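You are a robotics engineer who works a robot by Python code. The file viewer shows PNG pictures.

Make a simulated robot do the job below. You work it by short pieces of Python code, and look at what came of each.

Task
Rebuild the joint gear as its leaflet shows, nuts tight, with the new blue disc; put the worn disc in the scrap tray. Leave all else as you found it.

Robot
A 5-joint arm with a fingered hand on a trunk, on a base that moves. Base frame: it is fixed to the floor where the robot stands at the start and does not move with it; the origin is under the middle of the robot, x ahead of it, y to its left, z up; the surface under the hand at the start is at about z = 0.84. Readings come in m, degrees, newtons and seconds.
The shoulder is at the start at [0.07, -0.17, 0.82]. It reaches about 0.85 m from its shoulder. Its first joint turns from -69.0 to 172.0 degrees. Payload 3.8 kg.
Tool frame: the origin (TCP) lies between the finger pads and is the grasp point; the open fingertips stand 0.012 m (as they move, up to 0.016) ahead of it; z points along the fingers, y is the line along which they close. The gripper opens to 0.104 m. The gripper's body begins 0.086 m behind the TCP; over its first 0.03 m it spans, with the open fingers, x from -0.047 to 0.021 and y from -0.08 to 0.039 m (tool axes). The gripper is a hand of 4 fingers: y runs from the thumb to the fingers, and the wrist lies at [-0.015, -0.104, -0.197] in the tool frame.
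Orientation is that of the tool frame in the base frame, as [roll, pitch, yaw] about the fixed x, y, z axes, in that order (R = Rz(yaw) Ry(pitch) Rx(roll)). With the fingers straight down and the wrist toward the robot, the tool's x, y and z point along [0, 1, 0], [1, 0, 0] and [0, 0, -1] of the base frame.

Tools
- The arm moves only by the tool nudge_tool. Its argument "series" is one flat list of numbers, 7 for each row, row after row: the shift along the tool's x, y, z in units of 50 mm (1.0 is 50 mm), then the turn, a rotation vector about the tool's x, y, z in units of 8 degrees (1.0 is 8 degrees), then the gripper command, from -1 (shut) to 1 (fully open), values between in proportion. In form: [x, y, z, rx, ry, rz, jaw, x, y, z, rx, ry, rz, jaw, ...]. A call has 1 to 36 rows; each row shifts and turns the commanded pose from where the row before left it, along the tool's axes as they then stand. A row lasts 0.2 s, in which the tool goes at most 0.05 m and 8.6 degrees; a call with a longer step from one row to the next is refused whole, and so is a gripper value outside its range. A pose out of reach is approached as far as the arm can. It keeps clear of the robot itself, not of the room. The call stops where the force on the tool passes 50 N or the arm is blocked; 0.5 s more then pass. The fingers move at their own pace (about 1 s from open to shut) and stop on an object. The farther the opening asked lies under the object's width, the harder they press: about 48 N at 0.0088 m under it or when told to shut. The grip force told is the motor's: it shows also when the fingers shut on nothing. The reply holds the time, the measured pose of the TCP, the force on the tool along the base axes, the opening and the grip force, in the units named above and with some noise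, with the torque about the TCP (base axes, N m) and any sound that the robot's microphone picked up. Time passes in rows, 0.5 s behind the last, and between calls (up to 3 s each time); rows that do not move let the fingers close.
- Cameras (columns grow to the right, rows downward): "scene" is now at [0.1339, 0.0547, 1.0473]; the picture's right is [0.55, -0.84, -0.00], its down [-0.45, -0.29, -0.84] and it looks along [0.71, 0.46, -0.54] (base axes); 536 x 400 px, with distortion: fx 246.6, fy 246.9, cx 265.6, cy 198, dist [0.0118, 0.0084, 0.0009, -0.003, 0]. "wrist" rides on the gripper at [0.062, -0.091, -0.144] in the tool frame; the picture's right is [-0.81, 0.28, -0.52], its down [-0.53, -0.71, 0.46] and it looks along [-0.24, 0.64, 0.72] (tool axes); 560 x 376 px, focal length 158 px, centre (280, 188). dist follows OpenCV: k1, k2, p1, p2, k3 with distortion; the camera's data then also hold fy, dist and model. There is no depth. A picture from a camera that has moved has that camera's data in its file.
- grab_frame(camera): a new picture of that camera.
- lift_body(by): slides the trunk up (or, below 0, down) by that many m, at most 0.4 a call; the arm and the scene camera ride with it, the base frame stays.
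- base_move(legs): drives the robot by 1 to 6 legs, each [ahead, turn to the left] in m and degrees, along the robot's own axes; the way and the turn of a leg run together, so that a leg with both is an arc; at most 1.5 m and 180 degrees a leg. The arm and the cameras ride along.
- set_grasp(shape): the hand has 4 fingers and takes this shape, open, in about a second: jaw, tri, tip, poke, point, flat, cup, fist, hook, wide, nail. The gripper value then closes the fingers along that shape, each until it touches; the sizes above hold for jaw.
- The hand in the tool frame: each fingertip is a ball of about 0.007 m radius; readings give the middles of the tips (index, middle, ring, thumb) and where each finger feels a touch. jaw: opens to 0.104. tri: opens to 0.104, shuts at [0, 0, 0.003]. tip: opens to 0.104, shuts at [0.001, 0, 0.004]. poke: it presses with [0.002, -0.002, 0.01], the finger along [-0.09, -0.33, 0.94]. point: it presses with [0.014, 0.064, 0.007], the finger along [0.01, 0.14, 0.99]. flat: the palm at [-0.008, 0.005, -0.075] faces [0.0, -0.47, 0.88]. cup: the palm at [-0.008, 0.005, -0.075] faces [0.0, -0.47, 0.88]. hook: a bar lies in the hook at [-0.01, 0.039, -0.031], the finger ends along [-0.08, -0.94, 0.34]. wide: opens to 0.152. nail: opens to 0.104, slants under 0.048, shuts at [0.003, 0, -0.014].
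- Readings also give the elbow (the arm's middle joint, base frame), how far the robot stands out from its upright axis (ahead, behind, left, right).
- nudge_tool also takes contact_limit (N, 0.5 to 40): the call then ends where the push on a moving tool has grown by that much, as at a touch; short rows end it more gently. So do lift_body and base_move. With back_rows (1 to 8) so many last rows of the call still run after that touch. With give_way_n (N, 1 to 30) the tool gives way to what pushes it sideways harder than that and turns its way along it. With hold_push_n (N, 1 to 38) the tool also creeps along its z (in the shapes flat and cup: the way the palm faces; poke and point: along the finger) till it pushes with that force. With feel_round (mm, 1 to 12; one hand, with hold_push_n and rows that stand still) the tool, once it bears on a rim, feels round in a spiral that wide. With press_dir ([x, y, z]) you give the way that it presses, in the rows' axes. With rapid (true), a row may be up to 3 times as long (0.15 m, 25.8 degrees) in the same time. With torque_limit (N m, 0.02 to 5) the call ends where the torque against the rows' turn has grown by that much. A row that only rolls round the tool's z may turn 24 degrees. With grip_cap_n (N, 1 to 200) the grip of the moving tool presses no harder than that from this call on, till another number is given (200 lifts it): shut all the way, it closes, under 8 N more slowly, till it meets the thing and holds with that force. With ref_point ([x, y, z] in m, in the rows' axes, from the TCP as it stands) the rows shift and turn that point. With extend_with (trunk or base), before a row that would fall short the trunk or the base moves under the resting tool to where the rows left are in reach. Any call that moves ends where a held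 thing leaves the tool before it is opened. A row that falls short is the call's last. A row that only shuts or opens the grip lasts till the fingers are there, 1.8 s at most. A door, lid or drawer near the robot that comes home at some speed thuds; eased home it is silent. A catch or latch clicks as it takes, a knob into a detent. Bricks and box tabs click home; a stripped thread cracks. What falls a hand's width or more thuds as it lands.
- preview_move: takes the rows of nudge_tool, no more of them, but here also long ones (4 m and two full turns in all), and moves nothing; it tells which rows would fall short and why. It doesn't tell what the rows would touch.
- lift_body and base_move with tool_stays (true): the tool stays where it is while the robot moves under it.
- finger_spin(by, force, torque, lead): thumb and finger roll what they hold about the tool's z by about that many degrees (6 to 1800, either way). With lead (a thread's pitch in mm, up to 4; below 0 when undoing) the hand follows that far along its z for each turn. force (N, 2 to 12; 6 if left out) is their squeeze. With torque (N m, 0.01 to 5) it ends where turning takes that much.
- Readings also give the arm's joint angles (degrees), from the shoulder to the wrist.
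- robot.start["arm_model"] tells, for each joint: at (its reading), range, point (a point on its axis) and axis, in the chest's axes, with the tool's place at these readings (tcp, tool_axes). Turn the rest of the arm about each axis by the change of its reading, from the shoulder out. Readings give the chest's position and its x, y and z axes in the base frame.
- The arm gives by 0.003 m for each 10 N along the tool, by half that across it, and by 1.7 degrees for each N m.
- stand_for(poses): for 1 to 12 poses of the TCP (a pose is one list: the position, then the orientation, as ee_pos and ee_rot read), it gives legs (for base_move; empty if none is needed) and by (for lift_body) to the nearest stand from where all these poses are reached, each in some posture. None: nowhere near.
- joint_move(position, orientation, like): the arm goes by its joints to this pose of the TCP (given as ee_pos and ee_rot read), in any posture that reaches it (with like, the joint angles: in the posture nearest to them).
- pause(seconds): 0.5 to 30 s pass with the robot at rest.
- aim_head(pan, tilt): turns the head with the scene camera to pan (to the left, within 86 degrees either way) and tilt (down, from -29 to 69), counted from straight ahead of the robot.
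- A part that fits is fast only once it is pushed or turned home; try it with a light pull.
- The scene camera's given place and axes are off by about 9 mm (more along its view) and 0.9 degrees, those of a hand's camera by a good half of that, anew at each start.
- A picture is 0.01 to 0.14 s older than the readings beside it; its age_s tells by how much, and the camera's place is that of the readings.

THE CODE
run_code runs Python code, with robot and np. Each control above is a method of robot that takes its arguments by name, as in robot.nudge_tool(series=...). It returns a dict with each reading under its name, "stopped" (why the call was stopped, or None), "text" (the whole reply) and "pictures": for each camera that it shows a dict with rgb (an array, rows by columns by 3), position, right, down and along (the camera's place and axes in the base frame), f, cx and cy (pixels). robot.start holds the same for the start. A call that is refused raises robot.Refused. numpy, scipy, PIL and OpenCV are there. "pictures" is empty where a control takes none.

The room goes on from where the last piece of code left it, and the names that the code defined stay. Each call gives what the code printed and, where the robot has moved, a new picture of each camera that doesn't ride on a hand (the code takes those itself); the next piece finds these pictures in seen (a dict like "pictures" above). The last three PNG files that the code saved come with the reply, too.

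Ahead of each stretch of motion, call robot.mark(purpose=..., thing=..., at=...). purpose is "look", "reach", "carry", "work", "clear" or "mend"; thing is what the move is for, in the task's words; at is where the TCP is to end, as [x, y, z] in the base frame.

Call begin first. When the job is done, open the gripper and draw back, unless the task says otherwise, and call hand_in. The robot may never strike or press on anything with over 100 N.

Request:
begin()

```text
The code runs in /workdir/runs/start0.
clock: 0.0
ee_pos: [0.5978, -0.0432, 1.0676]
ee_rot: [180.0, 0.0, 90.0]
wrist_force: [-0.2, -0.6, 0.0]
moment: [0.01, 0.01, 0.0]
finger_gap: 0.1035
grasp_force: 0.1
shape: jaw
fingertips: [[0.0067, 0.0577, 0.0026], [-0.0113, 0.0587, 0.0038], [-0.028, 0.0586, -0.0003], [-0.0003, -0.059, 0.0025]]
joint angles: [127.0, -10.4, 0.0, 20.6, 0.0, -110.6, 10.4]
elbow: [0.3173, -0.1101, 1.0457]
trunk travel left (down, up): [-0.273, 0.667]
robot x, y, heading: [-0.0008, 0.0019, 0.1]
stands out: [0.673, 0.272, 0.309, 0.309]
chest position: [-0.0012, -0.0008, 0.8204]
chest axes: [[1.0, 0.0, 0.0], [0.0, 1.0, 0.0001], [0.0, -0.0001, 1.0]]
head pan, tilt: [33.2, 32.4]
at 0 s; pictures: scene
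```

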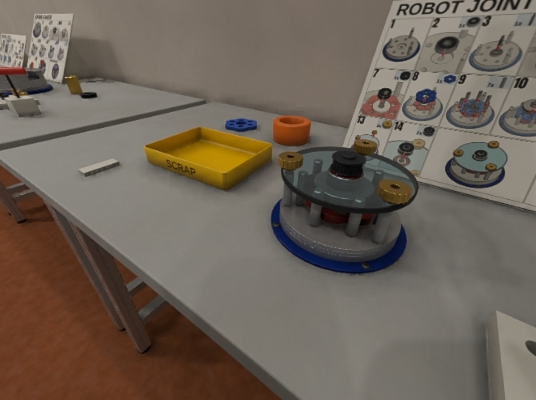

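```python
import numpy as np, json
from PIL import Image
print({k:v for k,v in robot.start.items() if k not in ('pictures',)})
for k,p in robot.start['pictures'].items():
    print(k,{a:b for a,b in p.items() if a!='rgb'})
r=robot.grab_frame(camera='wrist')
print(r['text'])
p=r['pictures']['wrist']
print({a:b for a,b in p.items() if a!='rgb'})
Image.fromarray(p['rgb']).resize((1120,752),Image.LANCZOS).save('w.png')
r=robot.grab_frame(camera='scene')
p=r['pictures']['scene']
Image.fromarray(p['rgb']).resize((1608,1200),Image.LANCZOS).save('s.png')
print([m for m in dir(robot) if not m.startswith('_')])
```

```text
{'stopped': None, 'text': 'clock: 0.0\nee_pos: [0.5978, -0.0432, 1.0676]\nee_rot: [180.0, 0.0, 90.0]\nwrist_force: [-0.2, -0.6, 0.0]\nmoment: [0.01, 0.01, 0.0]\nfinger_gap: 0.1035\ngrasp_force: 0.1\nshape: jaw\nfingertips: [[0.0067, 0.0577, 0.0026], [-0.0113, 0.0587, 0.0038], [-0.028, 0.0586, -0.0003], [-0.0003, -0.059, 0.0025]]\njoint angles: [127.0, -10.4, 0.0, 20.6, 0.0, -110.6, 10.4]\nelbow: [0.3173, -0.1101, 1.0457]\ntrunk travel left (down, up): [-0.273, 0.667]\nrobot x, y, heading: [-0.0008, 0.0019, 0.1]\nstands out: [0.673, 0.272, 0.309, 0.309]\nchest position: [-0.0012, -0.0008, 0.8204]\nchest axes: [[1.0, 0.0, 0.0], [0.0, 1.0, 0.0001], [0.0, -0.0001, 1.0]]\nhead pan, tilt: [33.2, 32.4]', 'clock': 0.0, 'ee_pos': [0.5978, -0.0432, 1.0676], 'ee_rot': [180.0, 0.0, 90.0], 'wrist_force': [-0.2, -0.6, 0.0], 'moment': [0.01, 0.01, 0.0], 'finger_gap': 0.1035, 'grasp_force': 0.1, 'shape': 'jaw', 'fingertips': [[0.0067, 0.0577, 0.0026], [-0.0113, 0.0587, 0.0038], [-0.028, 0.0586, -0.0003], [-0.0003, -0.059, 0.0025]], 'joint angles': [127.0, -10.4, 0.0, 20.6, 0.0, -110.6, 10.4], 'elbow': [0.3173, -0.1101, 1.0457], 'trunk travel left (down, up)': [-0.273, 0.667],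 'robot x, y, heading': [-0.0008, 0.0019, 0.1], 'stands out': [0.673, 0.272, 0.309, 0.309], 'chest position': [-0.0012, -0.0008, 0.8204], 'chest axes': [[1.0, 0.0, 0.0], [0.0, 1.0, 0.0001], [0.0, -0.0001, 1.0]], 'head pan, tilt': [33.2, 32.4], 'arm_model': {'at': [126.97, -10.41, 0.0, 20.62, 0.0, -110.59, 10.41], 'range': [[-66.0, 170.0], [-23.0, 147.0], [0.0, 0.0], [2.0, 144.0], [0.0, 0.0], [-115.0, 115.0], [-172.0, 172.0]], 'point': [[0.07, -0.1004, 0.0001], [0.07, -0.1695, 0.0001], [0.15, -0.1511, 0.0603], [0.3189, -0.1081, 0.2246], [0.3913, -0.0909, 0.2844], [0.4922, -0.0583, 0.4453], [0.5253, -0.0583, 0.4014]], 'axis': [[0.0, -1.0, 0.0001], [0.6015, -0.0001, -0.7989], [0.0, 0.0, 0.0], [0.1444, -0.9835, 0.1088], [0.0, 0.0, 0.0], [0.1444, -0.9835, 0.1088], [0.6018, 0.0, -0.7986]], 'slides': [False, False, False, False, False, False, False], 'tcp': [0.5967, -0.0433, 0.2481], 'tool_axes': [[-0.0001, 1.0, 0.0], [1.0, 0.0001, 0.0], [0.0, 0.0, -1.0]]}}
scene {'position': array([0.1339, 0.0547, 1.0473]), 'right': array([ 5.469e-01, -8.372e-01, -1.000e-04]), 'down': array([-0.4487, -0.2931, -0.8442]), 'along': array([ 0.7068,  0.4618, -0.536 ]), 'f': 246.6, 'cx': 265.6, 'cy': 198.0, 'fy': 246.9, 'dist': array([ 0.0118,  0.0084,  0.0009, -0.003 ,  0.    ]), 'model': 'radial', 'age_s': 0.035}
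wrist {'position': array([0.5068, 0.0175, 1.2108]), 'right': array([ 0.2742, -0.8103,  0.5178]), 'down': array([-0.7135, -0.5325, -0.4554]), 'along': array([ 0.6448, -0.2445, -0.7242]), 'f': 158.5, 'cx': 280.0, 'cy': 188.0, 'age_s': 0.024}
taken
{'position': array([0.5068, 0.0175, 1.2108]), 'right': array([ 0.2742, -0.8103,  0.5178]), 'down': array([-0.7135, -0.5325, -0.4554]), 'along': array([ 0.6448, -0.2445, -0.7242]), 'f': 158.5, 'cx': 280.0, 'cy': 188.0, 'age_s': 0.024}
['Refused', 'start']
at 0 s; pictures: w.png, s.png
```

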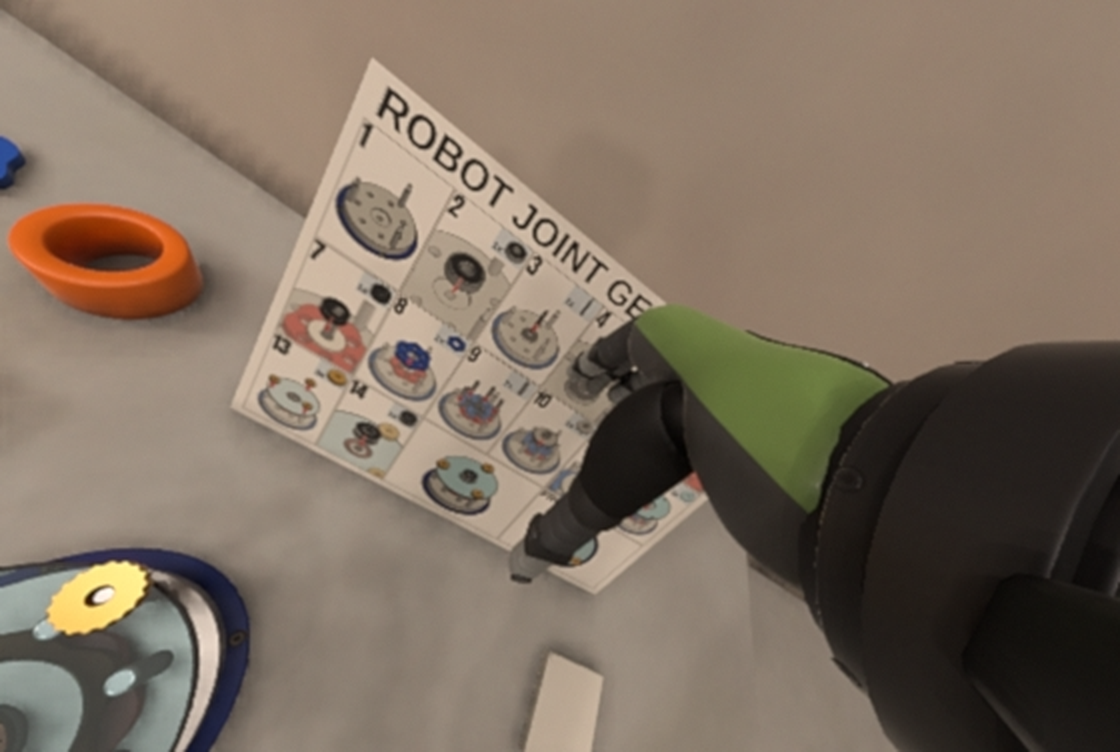

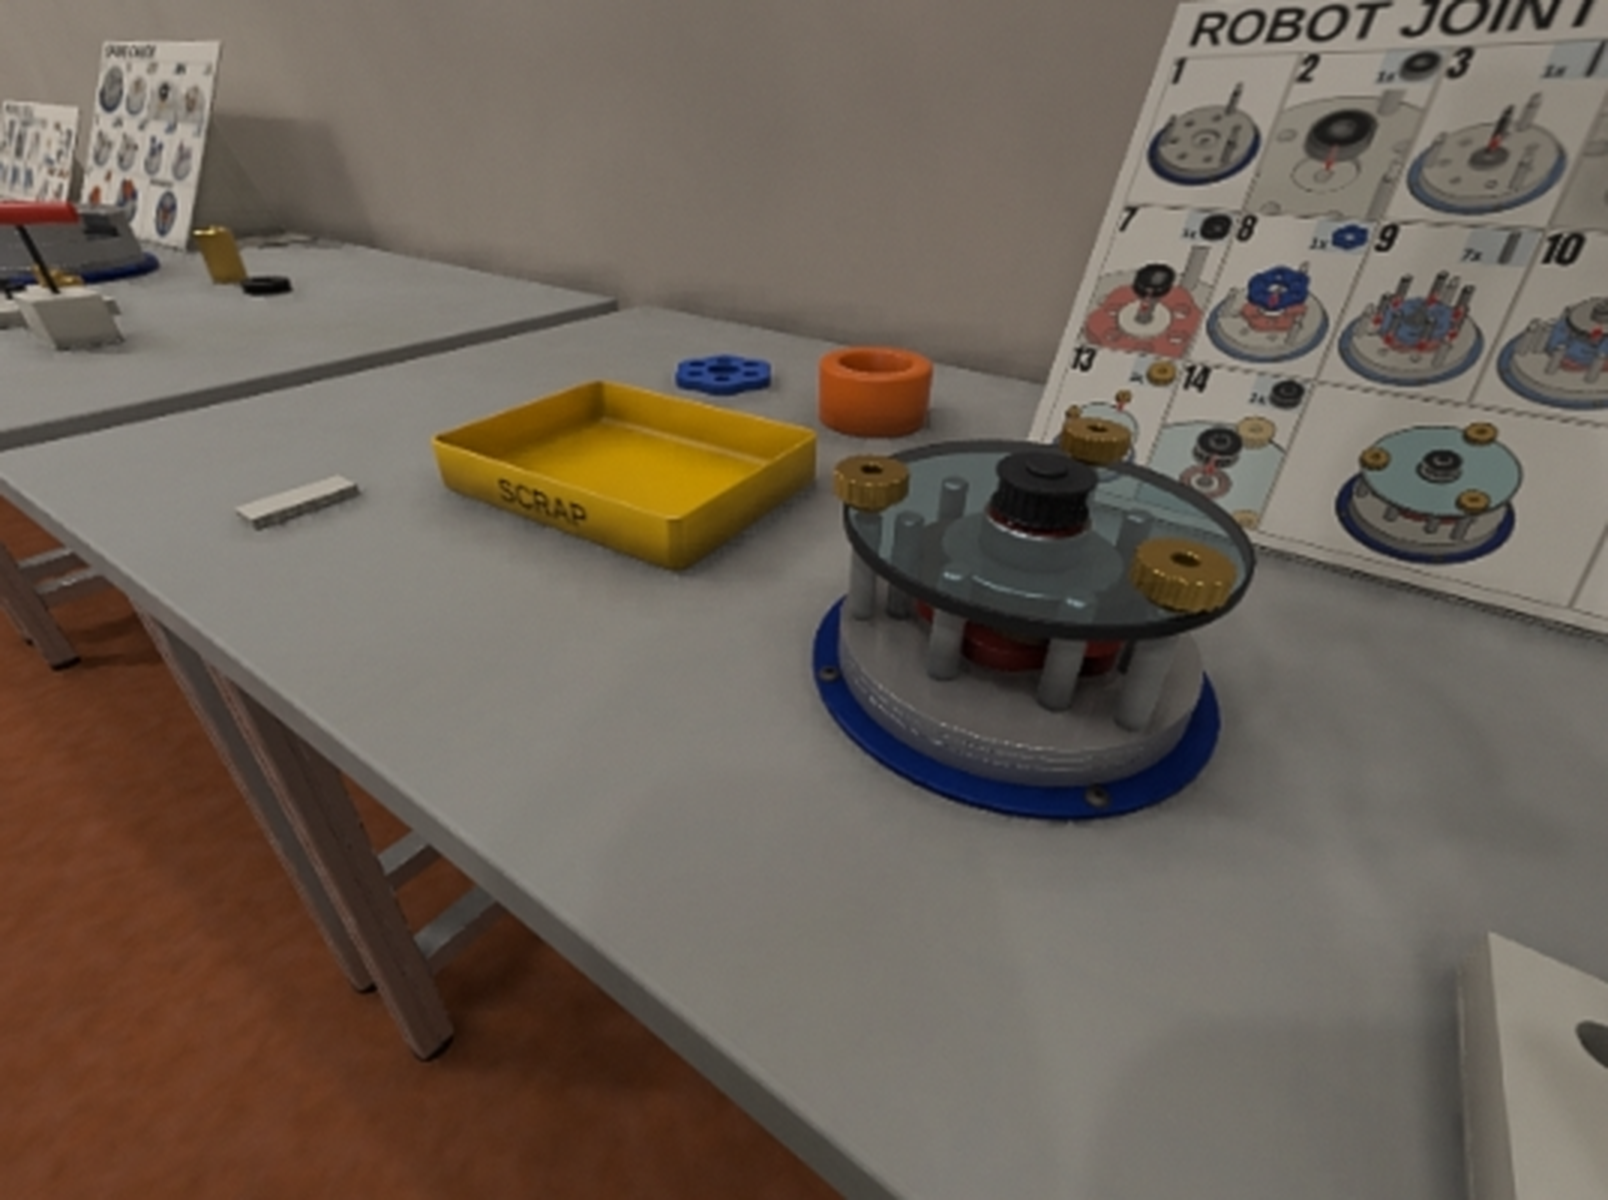

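```python
import time, cv2
def snap(cam,n=6):
    acc=None
    for i in range(n):
        p=robot.grab_frame(camera=cam)['pictures'][cam]
        a=p['rgb'].astype(np.float32)
        acc=a if acc is None else acc+a
    p=dict(p); p['rgb']=acc/n
    return p
def show(p,name,box=None,s=3,gamma=1.0):
    a=np.clip(p['rgb'],0,255)
    if box is not None:
        a=a[box[1]:box[3],box[0]:box[2]]
    a=255*(a/255.)**gamma
    a=cv2.resize(a.astype(np.float32),None,fx=s,fy=s,interpolation=cv2.INTER_CUBIC)
    Image.fromarray(np.clip(a,0,255).astype(np.uint8)).save(name)
S0=snap('scene',10); W0=snap('wrist',10)
robot.mark(purpose='look',thing='leaflet',at=[0.598,-0.043,1.068])
r=robot.aim_head(pan=-3,tilt=22)
print(r['text'])
S1=snap('scene',10)
show(S1,'s1.png',gamma=0.8)
print({a:b for a,b in S1.items() if a!='rgb'})
```

```text
clock: 1.4
ee_pos: [0.5978, -0.0432, 1.0677]
ee_rot: [180.0, 0.0, 90.0]
wrist_force: [-0.2, -0.1, -0.4]
moment: [0.03, 0.02, -0.01]
finger_gap: 0.1035
grasp_force: 0.0
shape: jaw
fingertips: [[0.0067, 0.0577, 0.0026], [-0.0113, 0.0587, 0.0038], [-0.028, 0.0586, -0.0003], [-0.0003, -0.059, 0.0025]]
joint angles: [127.0, -10.4, 0.0, 20.6, 0.0, -110.6, 10.4]
elbow: [0.3173, -0.1101, 1.0457]
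trunk travel left (down, up): [-0.273, 0.667]
robot x, y, heading: [-0.0008, 0.0019, 0.1]
stands out: [0.673, 0.272, 0.309, 0.309]
chest position: [-0.0012, -0.0008, 0.8204]
chest axes: [[1.0, 0.0, -0.0001], [0.0, 1.0, 0.0001], [0.0001, -0.0001, 1.0]]
head pan, tilt: [-3.0, 22.1]
{'position': array([ 0.1545, -0.0056,  1.0658]), 'right': array([-5.250e-02, -9.986e-01, -1.000e-04]), 'down': array([-0.375 ,  0.0198, -0.9268]), 'along': array([ 0.9255, -0.0487, -0.3755]), 'f': 246.6, 'cx': 265.6, 'cy': 198.0, 'fy': 246.9, 'dist': array([ 0.0118,  0.0084,  0.0009, -0.003 ,  0.    ]), 'model': 'radial', 'age_s': 0.028}
at 1 s; pictures: scene, s1.png
```

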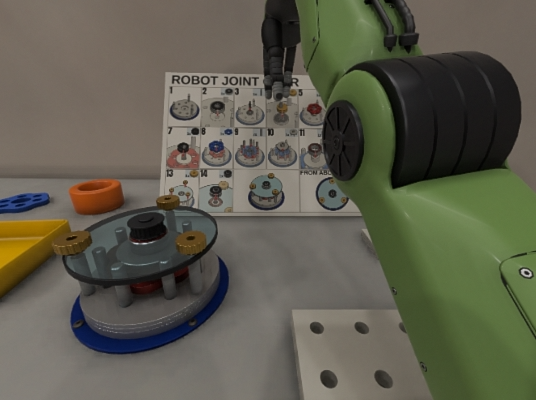

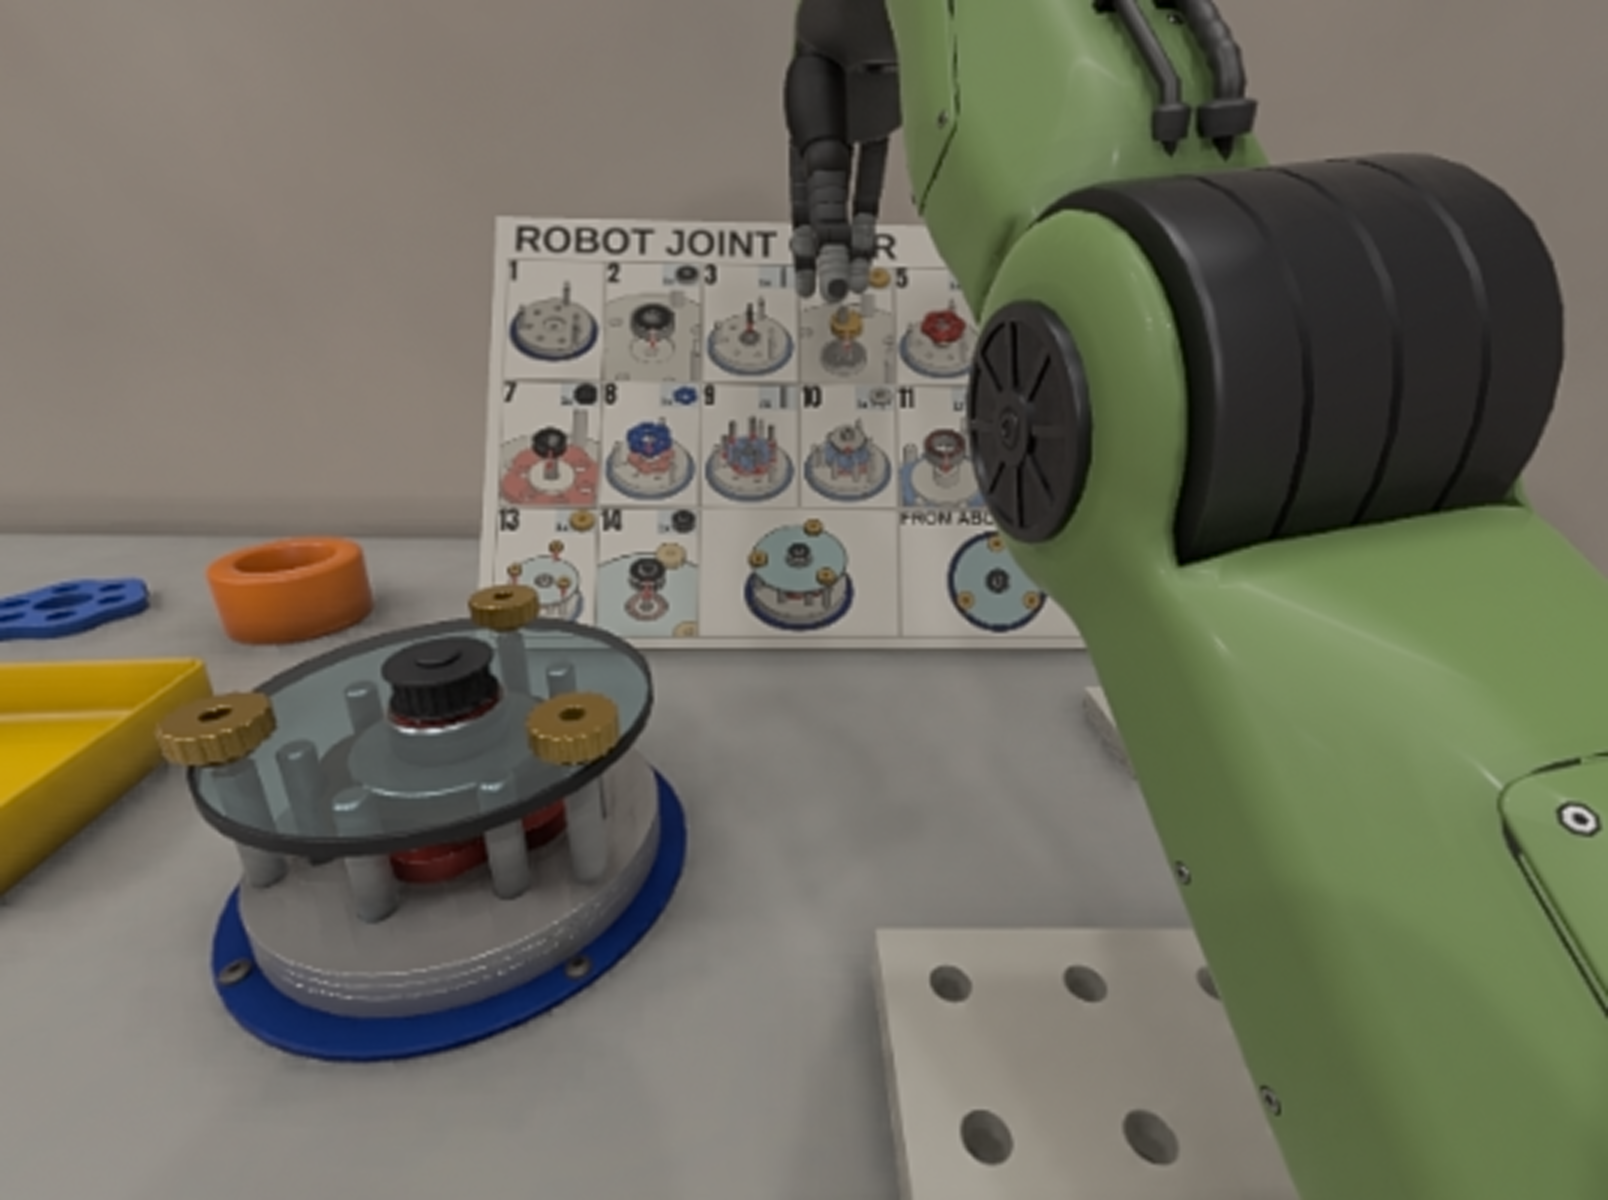

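```python
S1=snap('scene',30)
show(S1,'a.png',box=(155,65,365,222),s=7,gamma=0.8)
show(S0,'b.png',box=(335,0,536,215),s=6,gamma=0.8)
show(S0,'c.png',box=(260,130,430,280),s=8,gamma=0.7)
```

```text
at 1 s; pictures: a.png, b.png, c.png
```

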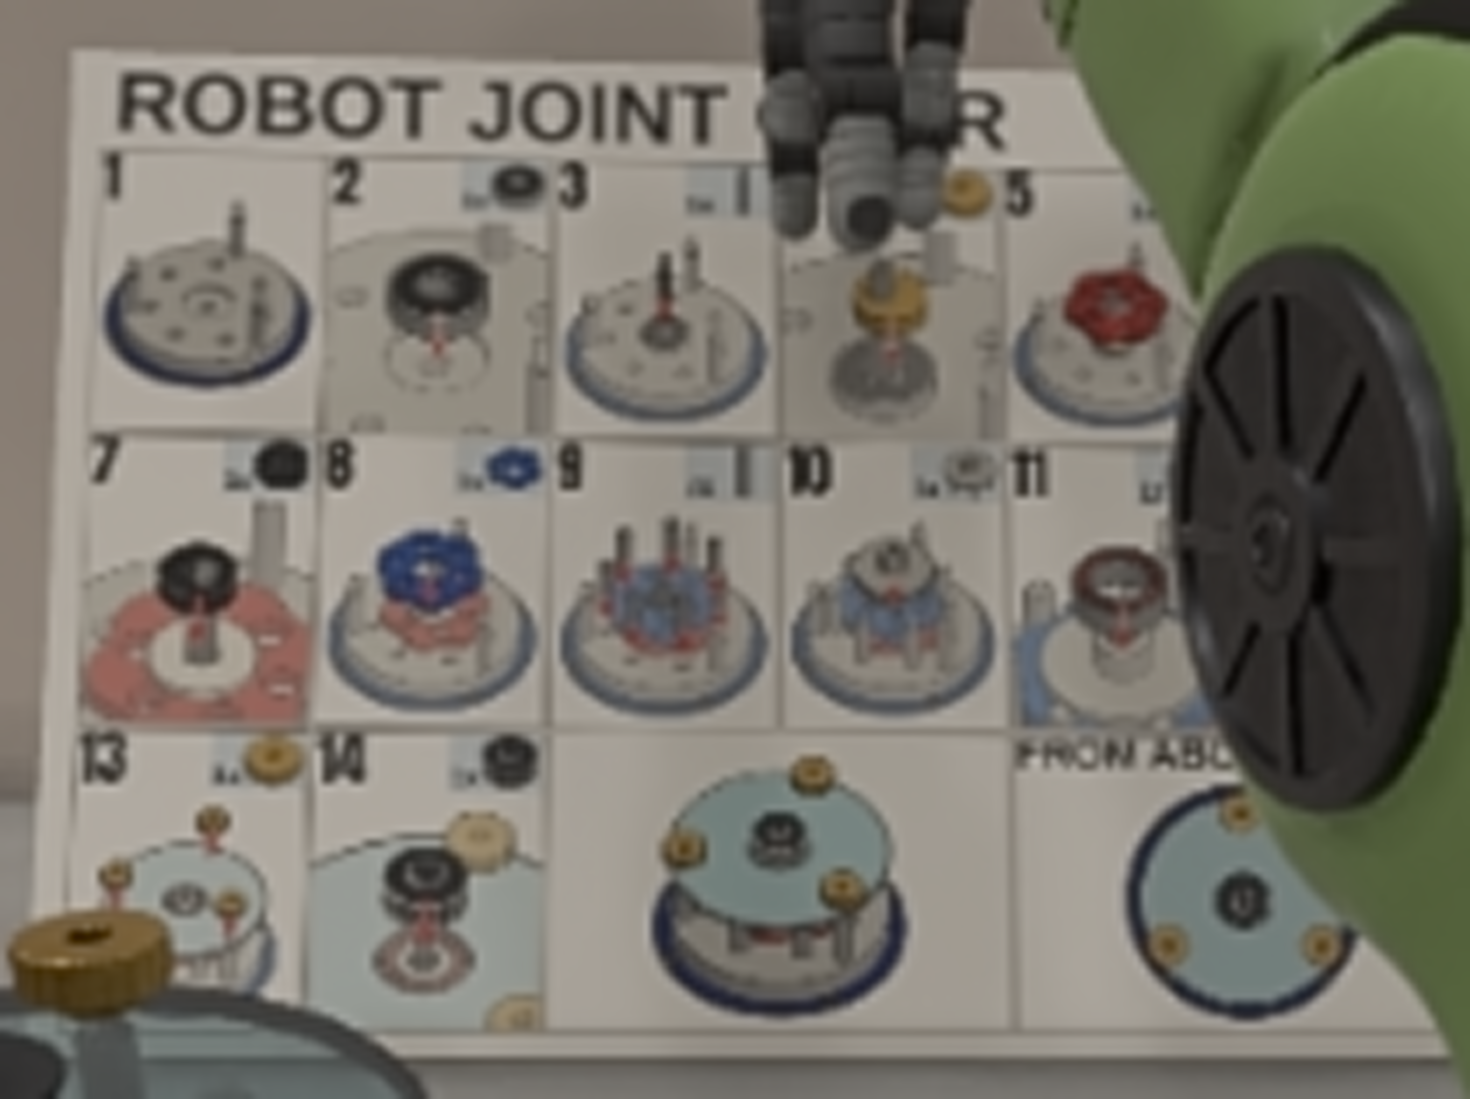

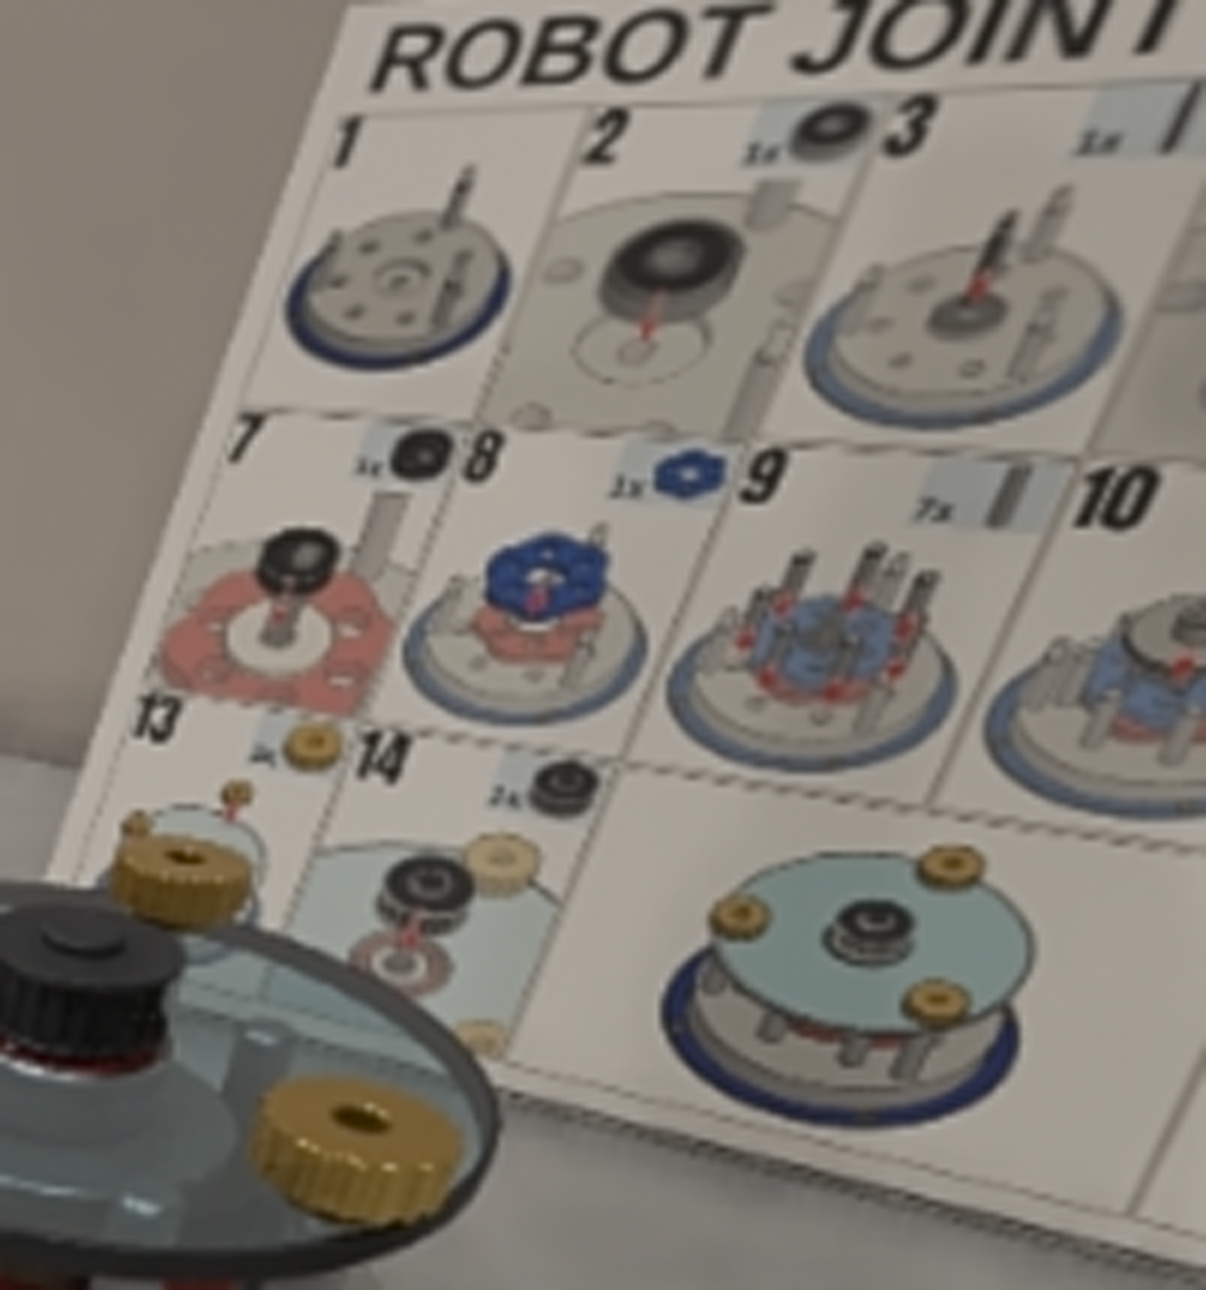

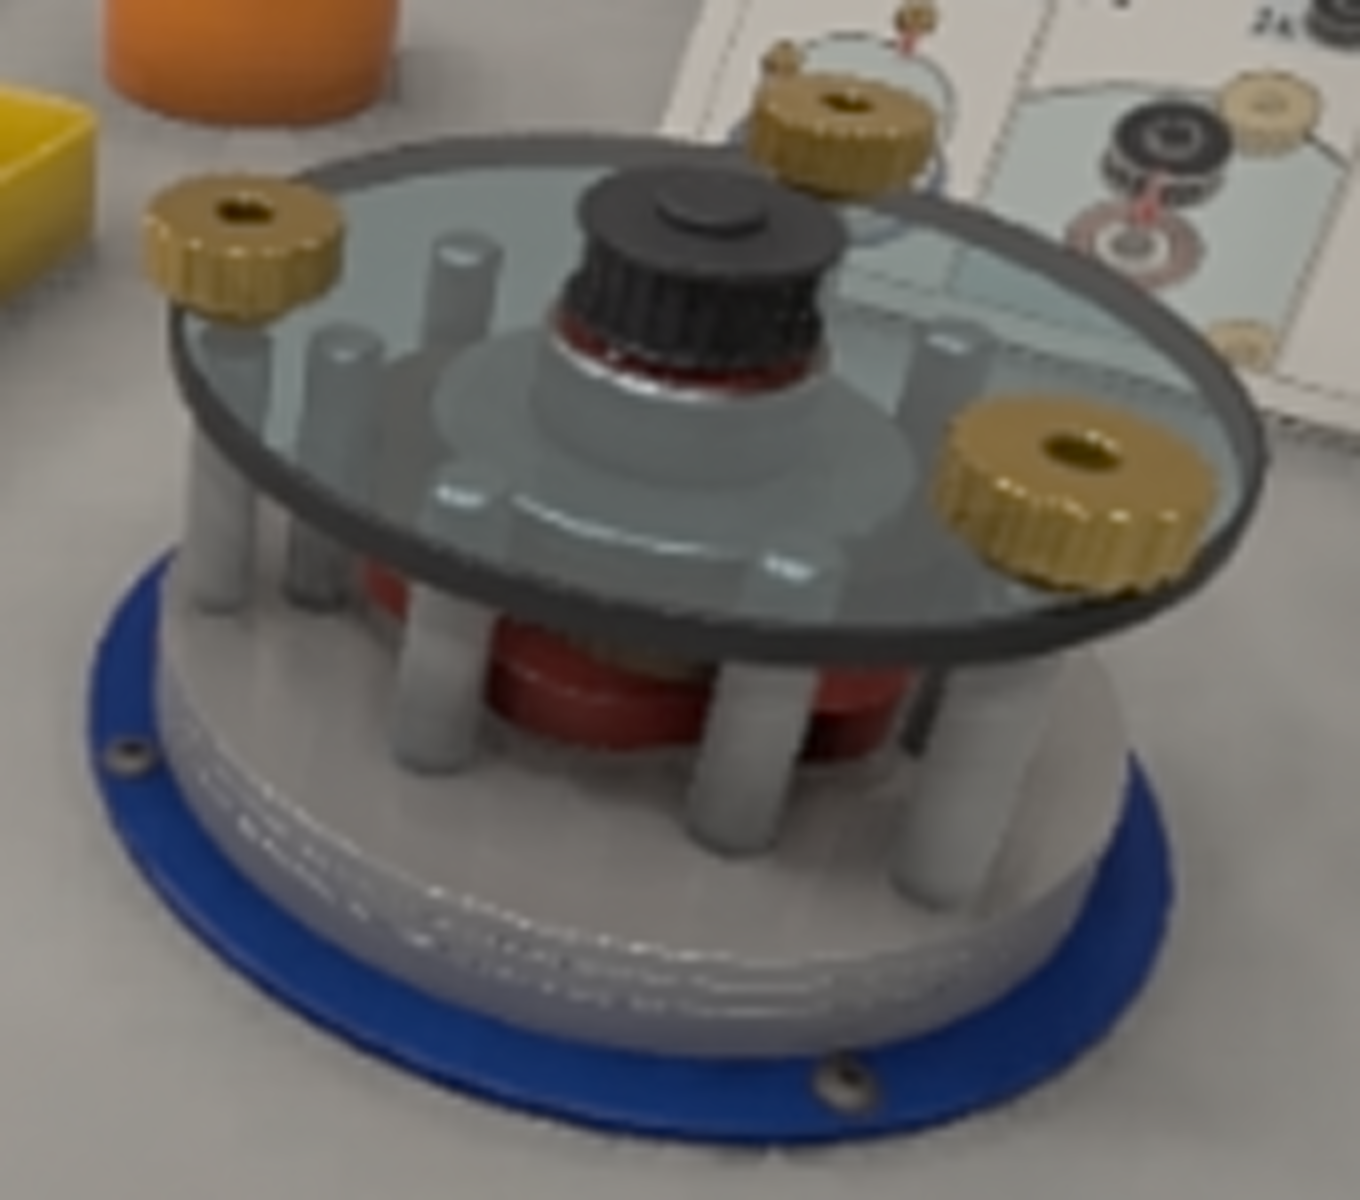

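```python
from scipy.spatial.transform import Rotation as Rot
from scipy.optimize import least_squares
np.set_printoptions(precision=4,suppress=True,linewidth=160)
def camK(p):
    K=np.array([[p['f'],0,p['cx']],[0,p.get('fy',p['f']),p['cy']],[0,0,1.]])
    d=np.array(p.get('dist',np.zeros(5)),float)
    return K,d
def camR(p):
    M=np.array([p['right'],p['down'],p['along']],float)
    u,_,vt=np.linalg.svd(M); return u@vt
def ray(p,u,v):
    K,d=camK(p)
    x=cv2.undistortPoints(np.array([[[u,v]]],float),K,d)[0,0]
    w=camR(p).T@np.array([x[0],x[1],1.]); return w/np.linalg.norm(w)
def onz(p,u,v,z):
    w=ray(p,u,v); o=np.array(p['position']); return o+w*(z-o[2])/w[2]
def proj(p,X):
    X=np.atleast_2d(np.array(X,float)); K,d=camK(p)
    c=(X-np.array(p['position']))@camR(p).T
    uv,_=cv2.projectPoints(c,np.zeros(3),np.zeros(3),K,d); return uv[:,0,:]
def tri(obs):
    A=np.zeros((3,3));b=np.zeros(3)
    for p,u,v in obs:
        w=ray(p,u,v);M=np.eye(3)-np.outer(w,w);A+=M;b+=M@np.array(p['position'])
    X=np.linalg.solve(A,b)
    return X,[np.round(proj(p,X)[0]-[u,v],1) for p,u,v in obs]
def px(u,v,s,box=(0,0)): return ((u+.5)/s-.5+box[0],(v+.5)/s-.5+box[1])
print('nutFar',tri([(S0,*px(848,102,8,(260,130))),(S1,*px(503,596,3)),(W0,*px(101,595,2))]))
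print('nutL',tri([(S0,*px(245,210,8,(260,130))),(S1,*px(215,714,3))]))
print('nutR',tri([(S0,*px(1082,452,8,(260,130))),(S1,*px(572,713,3))]))
print('knob',tri([(S0,*px(712,200,8,(260,130))),(S1,*px(437,655,3))]))
print('scr1',tri([(S0,*px(130,750,8,(260,130))),(S1,*px(234,968,3))]))
print('scr2',tri([(S0,*px(848,1078,8,(260,130))),(S1,*px(578,965,3))]))
print('orange',tri([(S0,*px(875,361,3)),(S1,*px(287,558,3)),(W0,*px(103,240,2))]))
print('leaf TL',tri([(S0,*px(1180,2,3)),(S1,*px(497,217,3)),(W0,*px(373,58,2))]))
print('leaf BL',tri([(S1,*px(476,645,3)),(W0,*px(232,405,2))]))
for n,(u,v) in dict(blue=(724,372),trayFL=(440,490),trayFR=(678,570),trayBR=(815,480),bar0=(252,530),bar1=(358,495),tableedge1=(0,470),tableedge2=(900,1195)).items():
    print(n,onz(S0,*px(u,v,3),0.84))
for n,(u,v) in dict(rack=(877,930),h1=(950,984),h2=(1085,984),h3=(987,1137),h4=(1150,1137),bar=(1087,690)).items():
    print(n,onz(S1,*px(u,v,3),0.84),onz(S1,*px(u,v,3),0.86))
show(S1,'a.png',box=(45,185,240,360),s=7,gamma=0.7)
show(W0,'b.png',box=(0,240,160,376),s=7,gamma=0.9)
show(W0,'c.png',box=(105,20,370,305),s=4.5,gamma=0.9)
```

```text
nutFar (array([0.4688, 0.11  , 0.9369]), [array([ 4.9, -0.6]), array([0.2, 2.6]), array([-8.3, -1.8])])
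nutL (array([0.3991, 0.1904, 0.9243]), [array([-0.1, -0.7]), array([0.4, 0.7])])
nutR (array([0.3963, 0.0647, 0.9209]), [array([-0.1, -1.4]), array([0.5, 1.3])])
knob (array([0.4335, 0.1264, 0.9286]), [array([-0.1, -0.7]), array([0.3, 0.7])])
scr1 (array([0.3784, 0.1968, 0.8257]), [array([-0. , -0.6]), array([0.2, 0.8])])
scr2 (array([0.3731, 0.068 , 0.8228]), [array([-0.1, -0.8]), array([0.3, 0.8])])
orange (array([0.6445, 0.3109, 0.8964]), [array([2.7, 0. ]), array([-0. ,  2.2]), array([-6.3, -3.9])])
leaf TL (array([0.7303, 0.1673, 1.1076]), [array([ 3.3, -1.4]), array([0.9, 3.3]), array([-5. , -7.9])])
leaf BL (array([0.586 , 0.1695, 0.8603]), [array([2.5, 0.4]), array([-3.3, -1.1])])
blue [0.7126 0.52   0.84  ]
trayFL [0.3864 0.5048 0.84  ]
trayFR [0.3927 0.3026 0.84  ]
trayBR [0.538  0.3044 0.84  ]
bar0 [0.2901 0.546  0.84  ]
bar1 [0.3523 0.542  0.84  ]
tableedge1 [0.2435 0.778  0.84  ]
tableedge2 [0.2064 0.0738 0.84  ]
rack [ 0.3682 -0.0474  0.84  ] [ 0.3493 -0.0437  0.86  ]
h1 [ 0.3432 -0.0696  0.84  ] [ 0.3265 -0.064   0.86  ]
h2 [ 0.3409 -0.1173  0.84  ] [ 0.3244 -0.1074  0.86  ]
h3 [ 0.2927 -0.0679  0.84  ] [ 0.2804 -0.0624  0.86  ]
h4 [ 0.2906 -0.115   0.84  ] [ 0.2785 -0.1053  0.86  ]
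bar [ 0.546  -0.2052  0.84  ] [ 0.5113 -0.1875  0.86  ]
at 1 s; pictures: a.png, b.png, c.png
```

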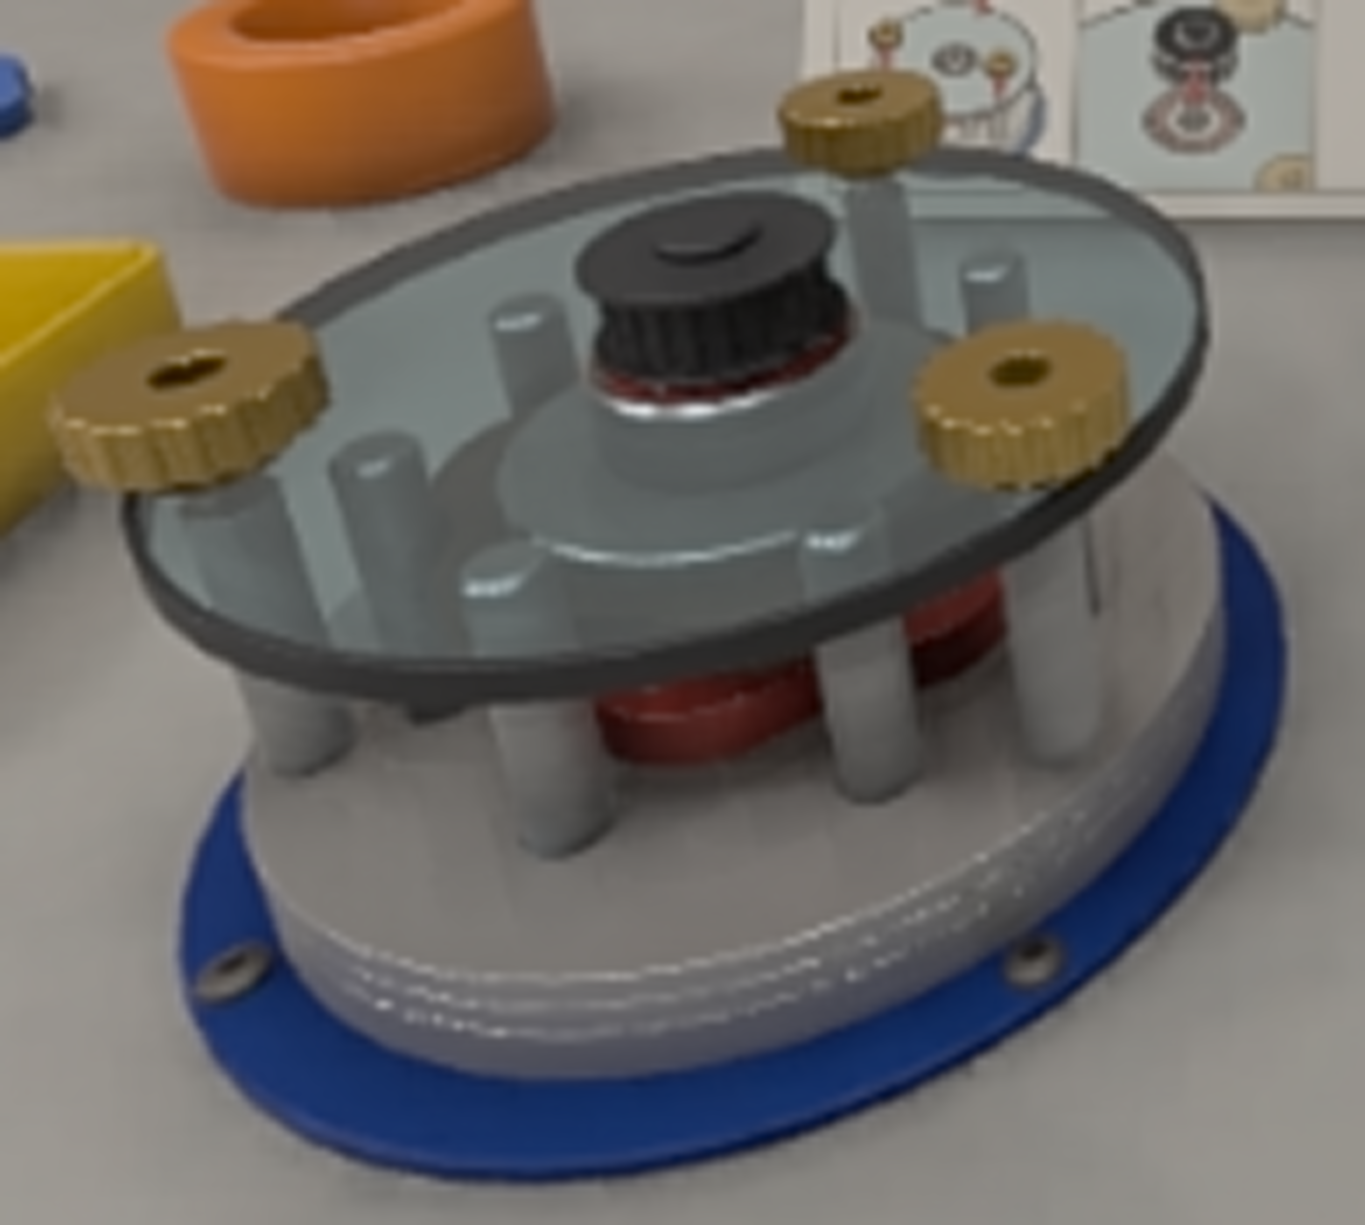

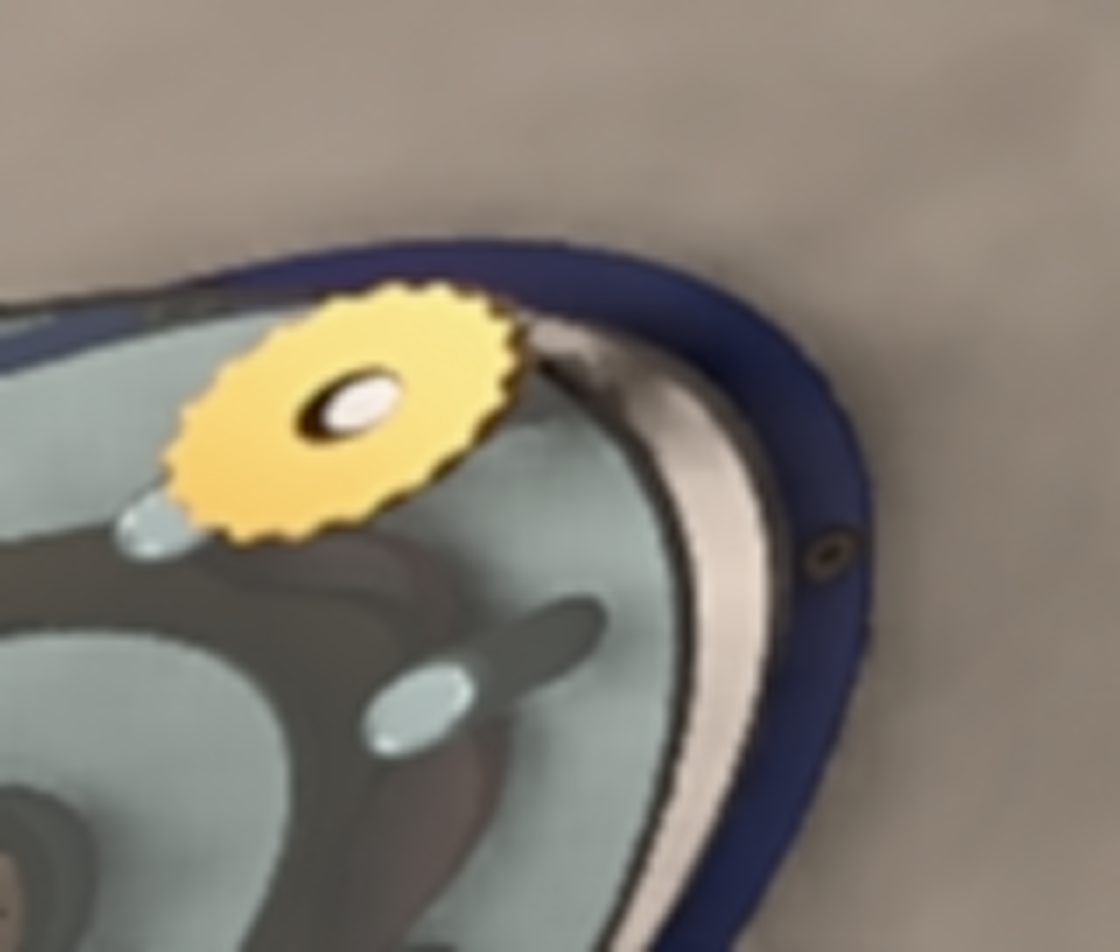

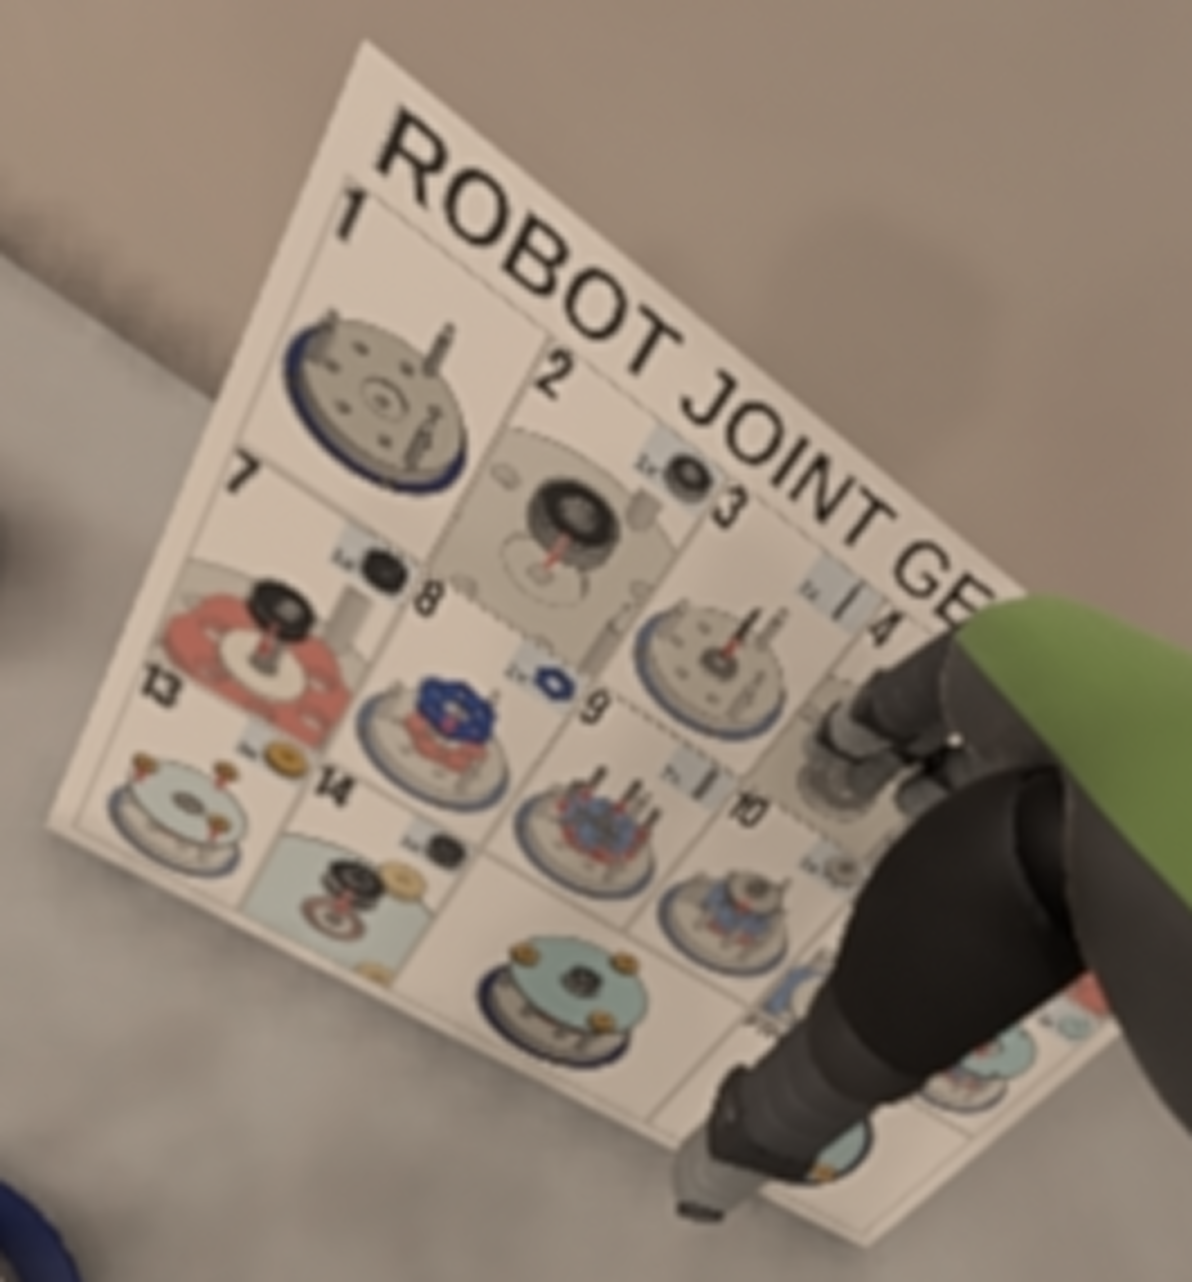

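```python
AM=robot.start['arm_model']
JI=[0,1,3,5,6]
q0=np.array(AM['at']); PT=np.array(AM['point']); AX=np.array(AM['axis']); RG=np.array(AM['range'])
T0=np.eye(4); T0[:3,:3]=np.array(AM['tool_axes']).T; T0[:3,3]=AM['tcp']
def jT(i,dq):
    a=AX[i]/np.linalg.norm(AX[i]); R=Rot.from_rotvec(a*np.radians(dq)).as_matrix()
    T=np.eye(4);T[:3,:3]=R;T[:3,3]=PT[i]-R@PT[i];return T
def fk(q5,full=False):
    T=np.eye(4);pts=[]
    for k,i in enumerate(JI):
        pts.append(T[:3,:3]@PT[i]+T[:3,3])
        T=T@jT(i,q5[k]-q0[i])
    T=T@T0
    return (T,pts) if full else T
def Rdown(yaw): return Rot.from_euler('xyz',[180,0,yaw],degrees=True).as_matrix()
lo=RG[JI,0];hi=RG[JI,1]
def ik_xy_yaw(x,y,yaw,seeds=None):
    # chest frame; z free (trunk)
    R=Rdown(yaw); out=[]
    def f(q):
        T=fk(q); return np.r_[(T[:2,3]-[x,y])*10,Rot.from_matrix(T[:3,:3]@R.T).as_rotvec()]
    for s in seeds or [[127,-10,20,-110,10],[60,0,60,-60,0],[20,10,100,-60,0],[80,30,40,-60,-30],[40,30,80,-60,40]]:
        r=least_squares(f,np.clip(s,lo+1,hi-1),bounds=(lo,hi),xtol=1e-9)
        if r.cost<1e-7 and not any(np.abs(r.x-o).max()<1 for o in out): out.append(r.x)
    return out
t=time.time()
for x,y in [(0.42,0.12),(0.45,0.0),(0.45,-0.1),(0.45,-0.17),(0.45,-0.3),(0.6,-0.17),(0.35,-0.17)]:
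    print('---',x,y)
    for yaw in range(30,181,15):
        for q in ik_xy_yaw(x,y,yaw):
            T,pts=fk(q,True)
            print(yaw,np.round(q),'tcp z rel chest %.3f'%T[2,3],'elbow',pts[2])
print(time.time()-t)
```

```text
--- 0.42 0.12
--- 0.45 0.0
120 [ -3. -21. 106. -73. -37.] tcp z rel chest -0.479 elbow [ 0.0848 -0.0464 -0.3173]
--- 0.45 -0.1
105 [  12.  -10.  134. -110.  -16.] tcp z rel chest -0.303 elbow [ 0.1686 -0.1117 -0.3209]
--- 0.45 -0.17
--- 0.45 -0.3
60 [ -4.  22. 115. -80.  38.] tcp z rel chest -0.448 elbow [ 0.0768 -0.2946 -0.3168]
--- 0.6 -0.17
90 [ 127.    1.   22. -112.   -1.] tcp z rel chest 0.258 elbow [ 0.323  -0.178   0.2282]
--- 0.35 -0.17
20.5302095413208
at 1 s; pictures: none, as the robot has not moved
```

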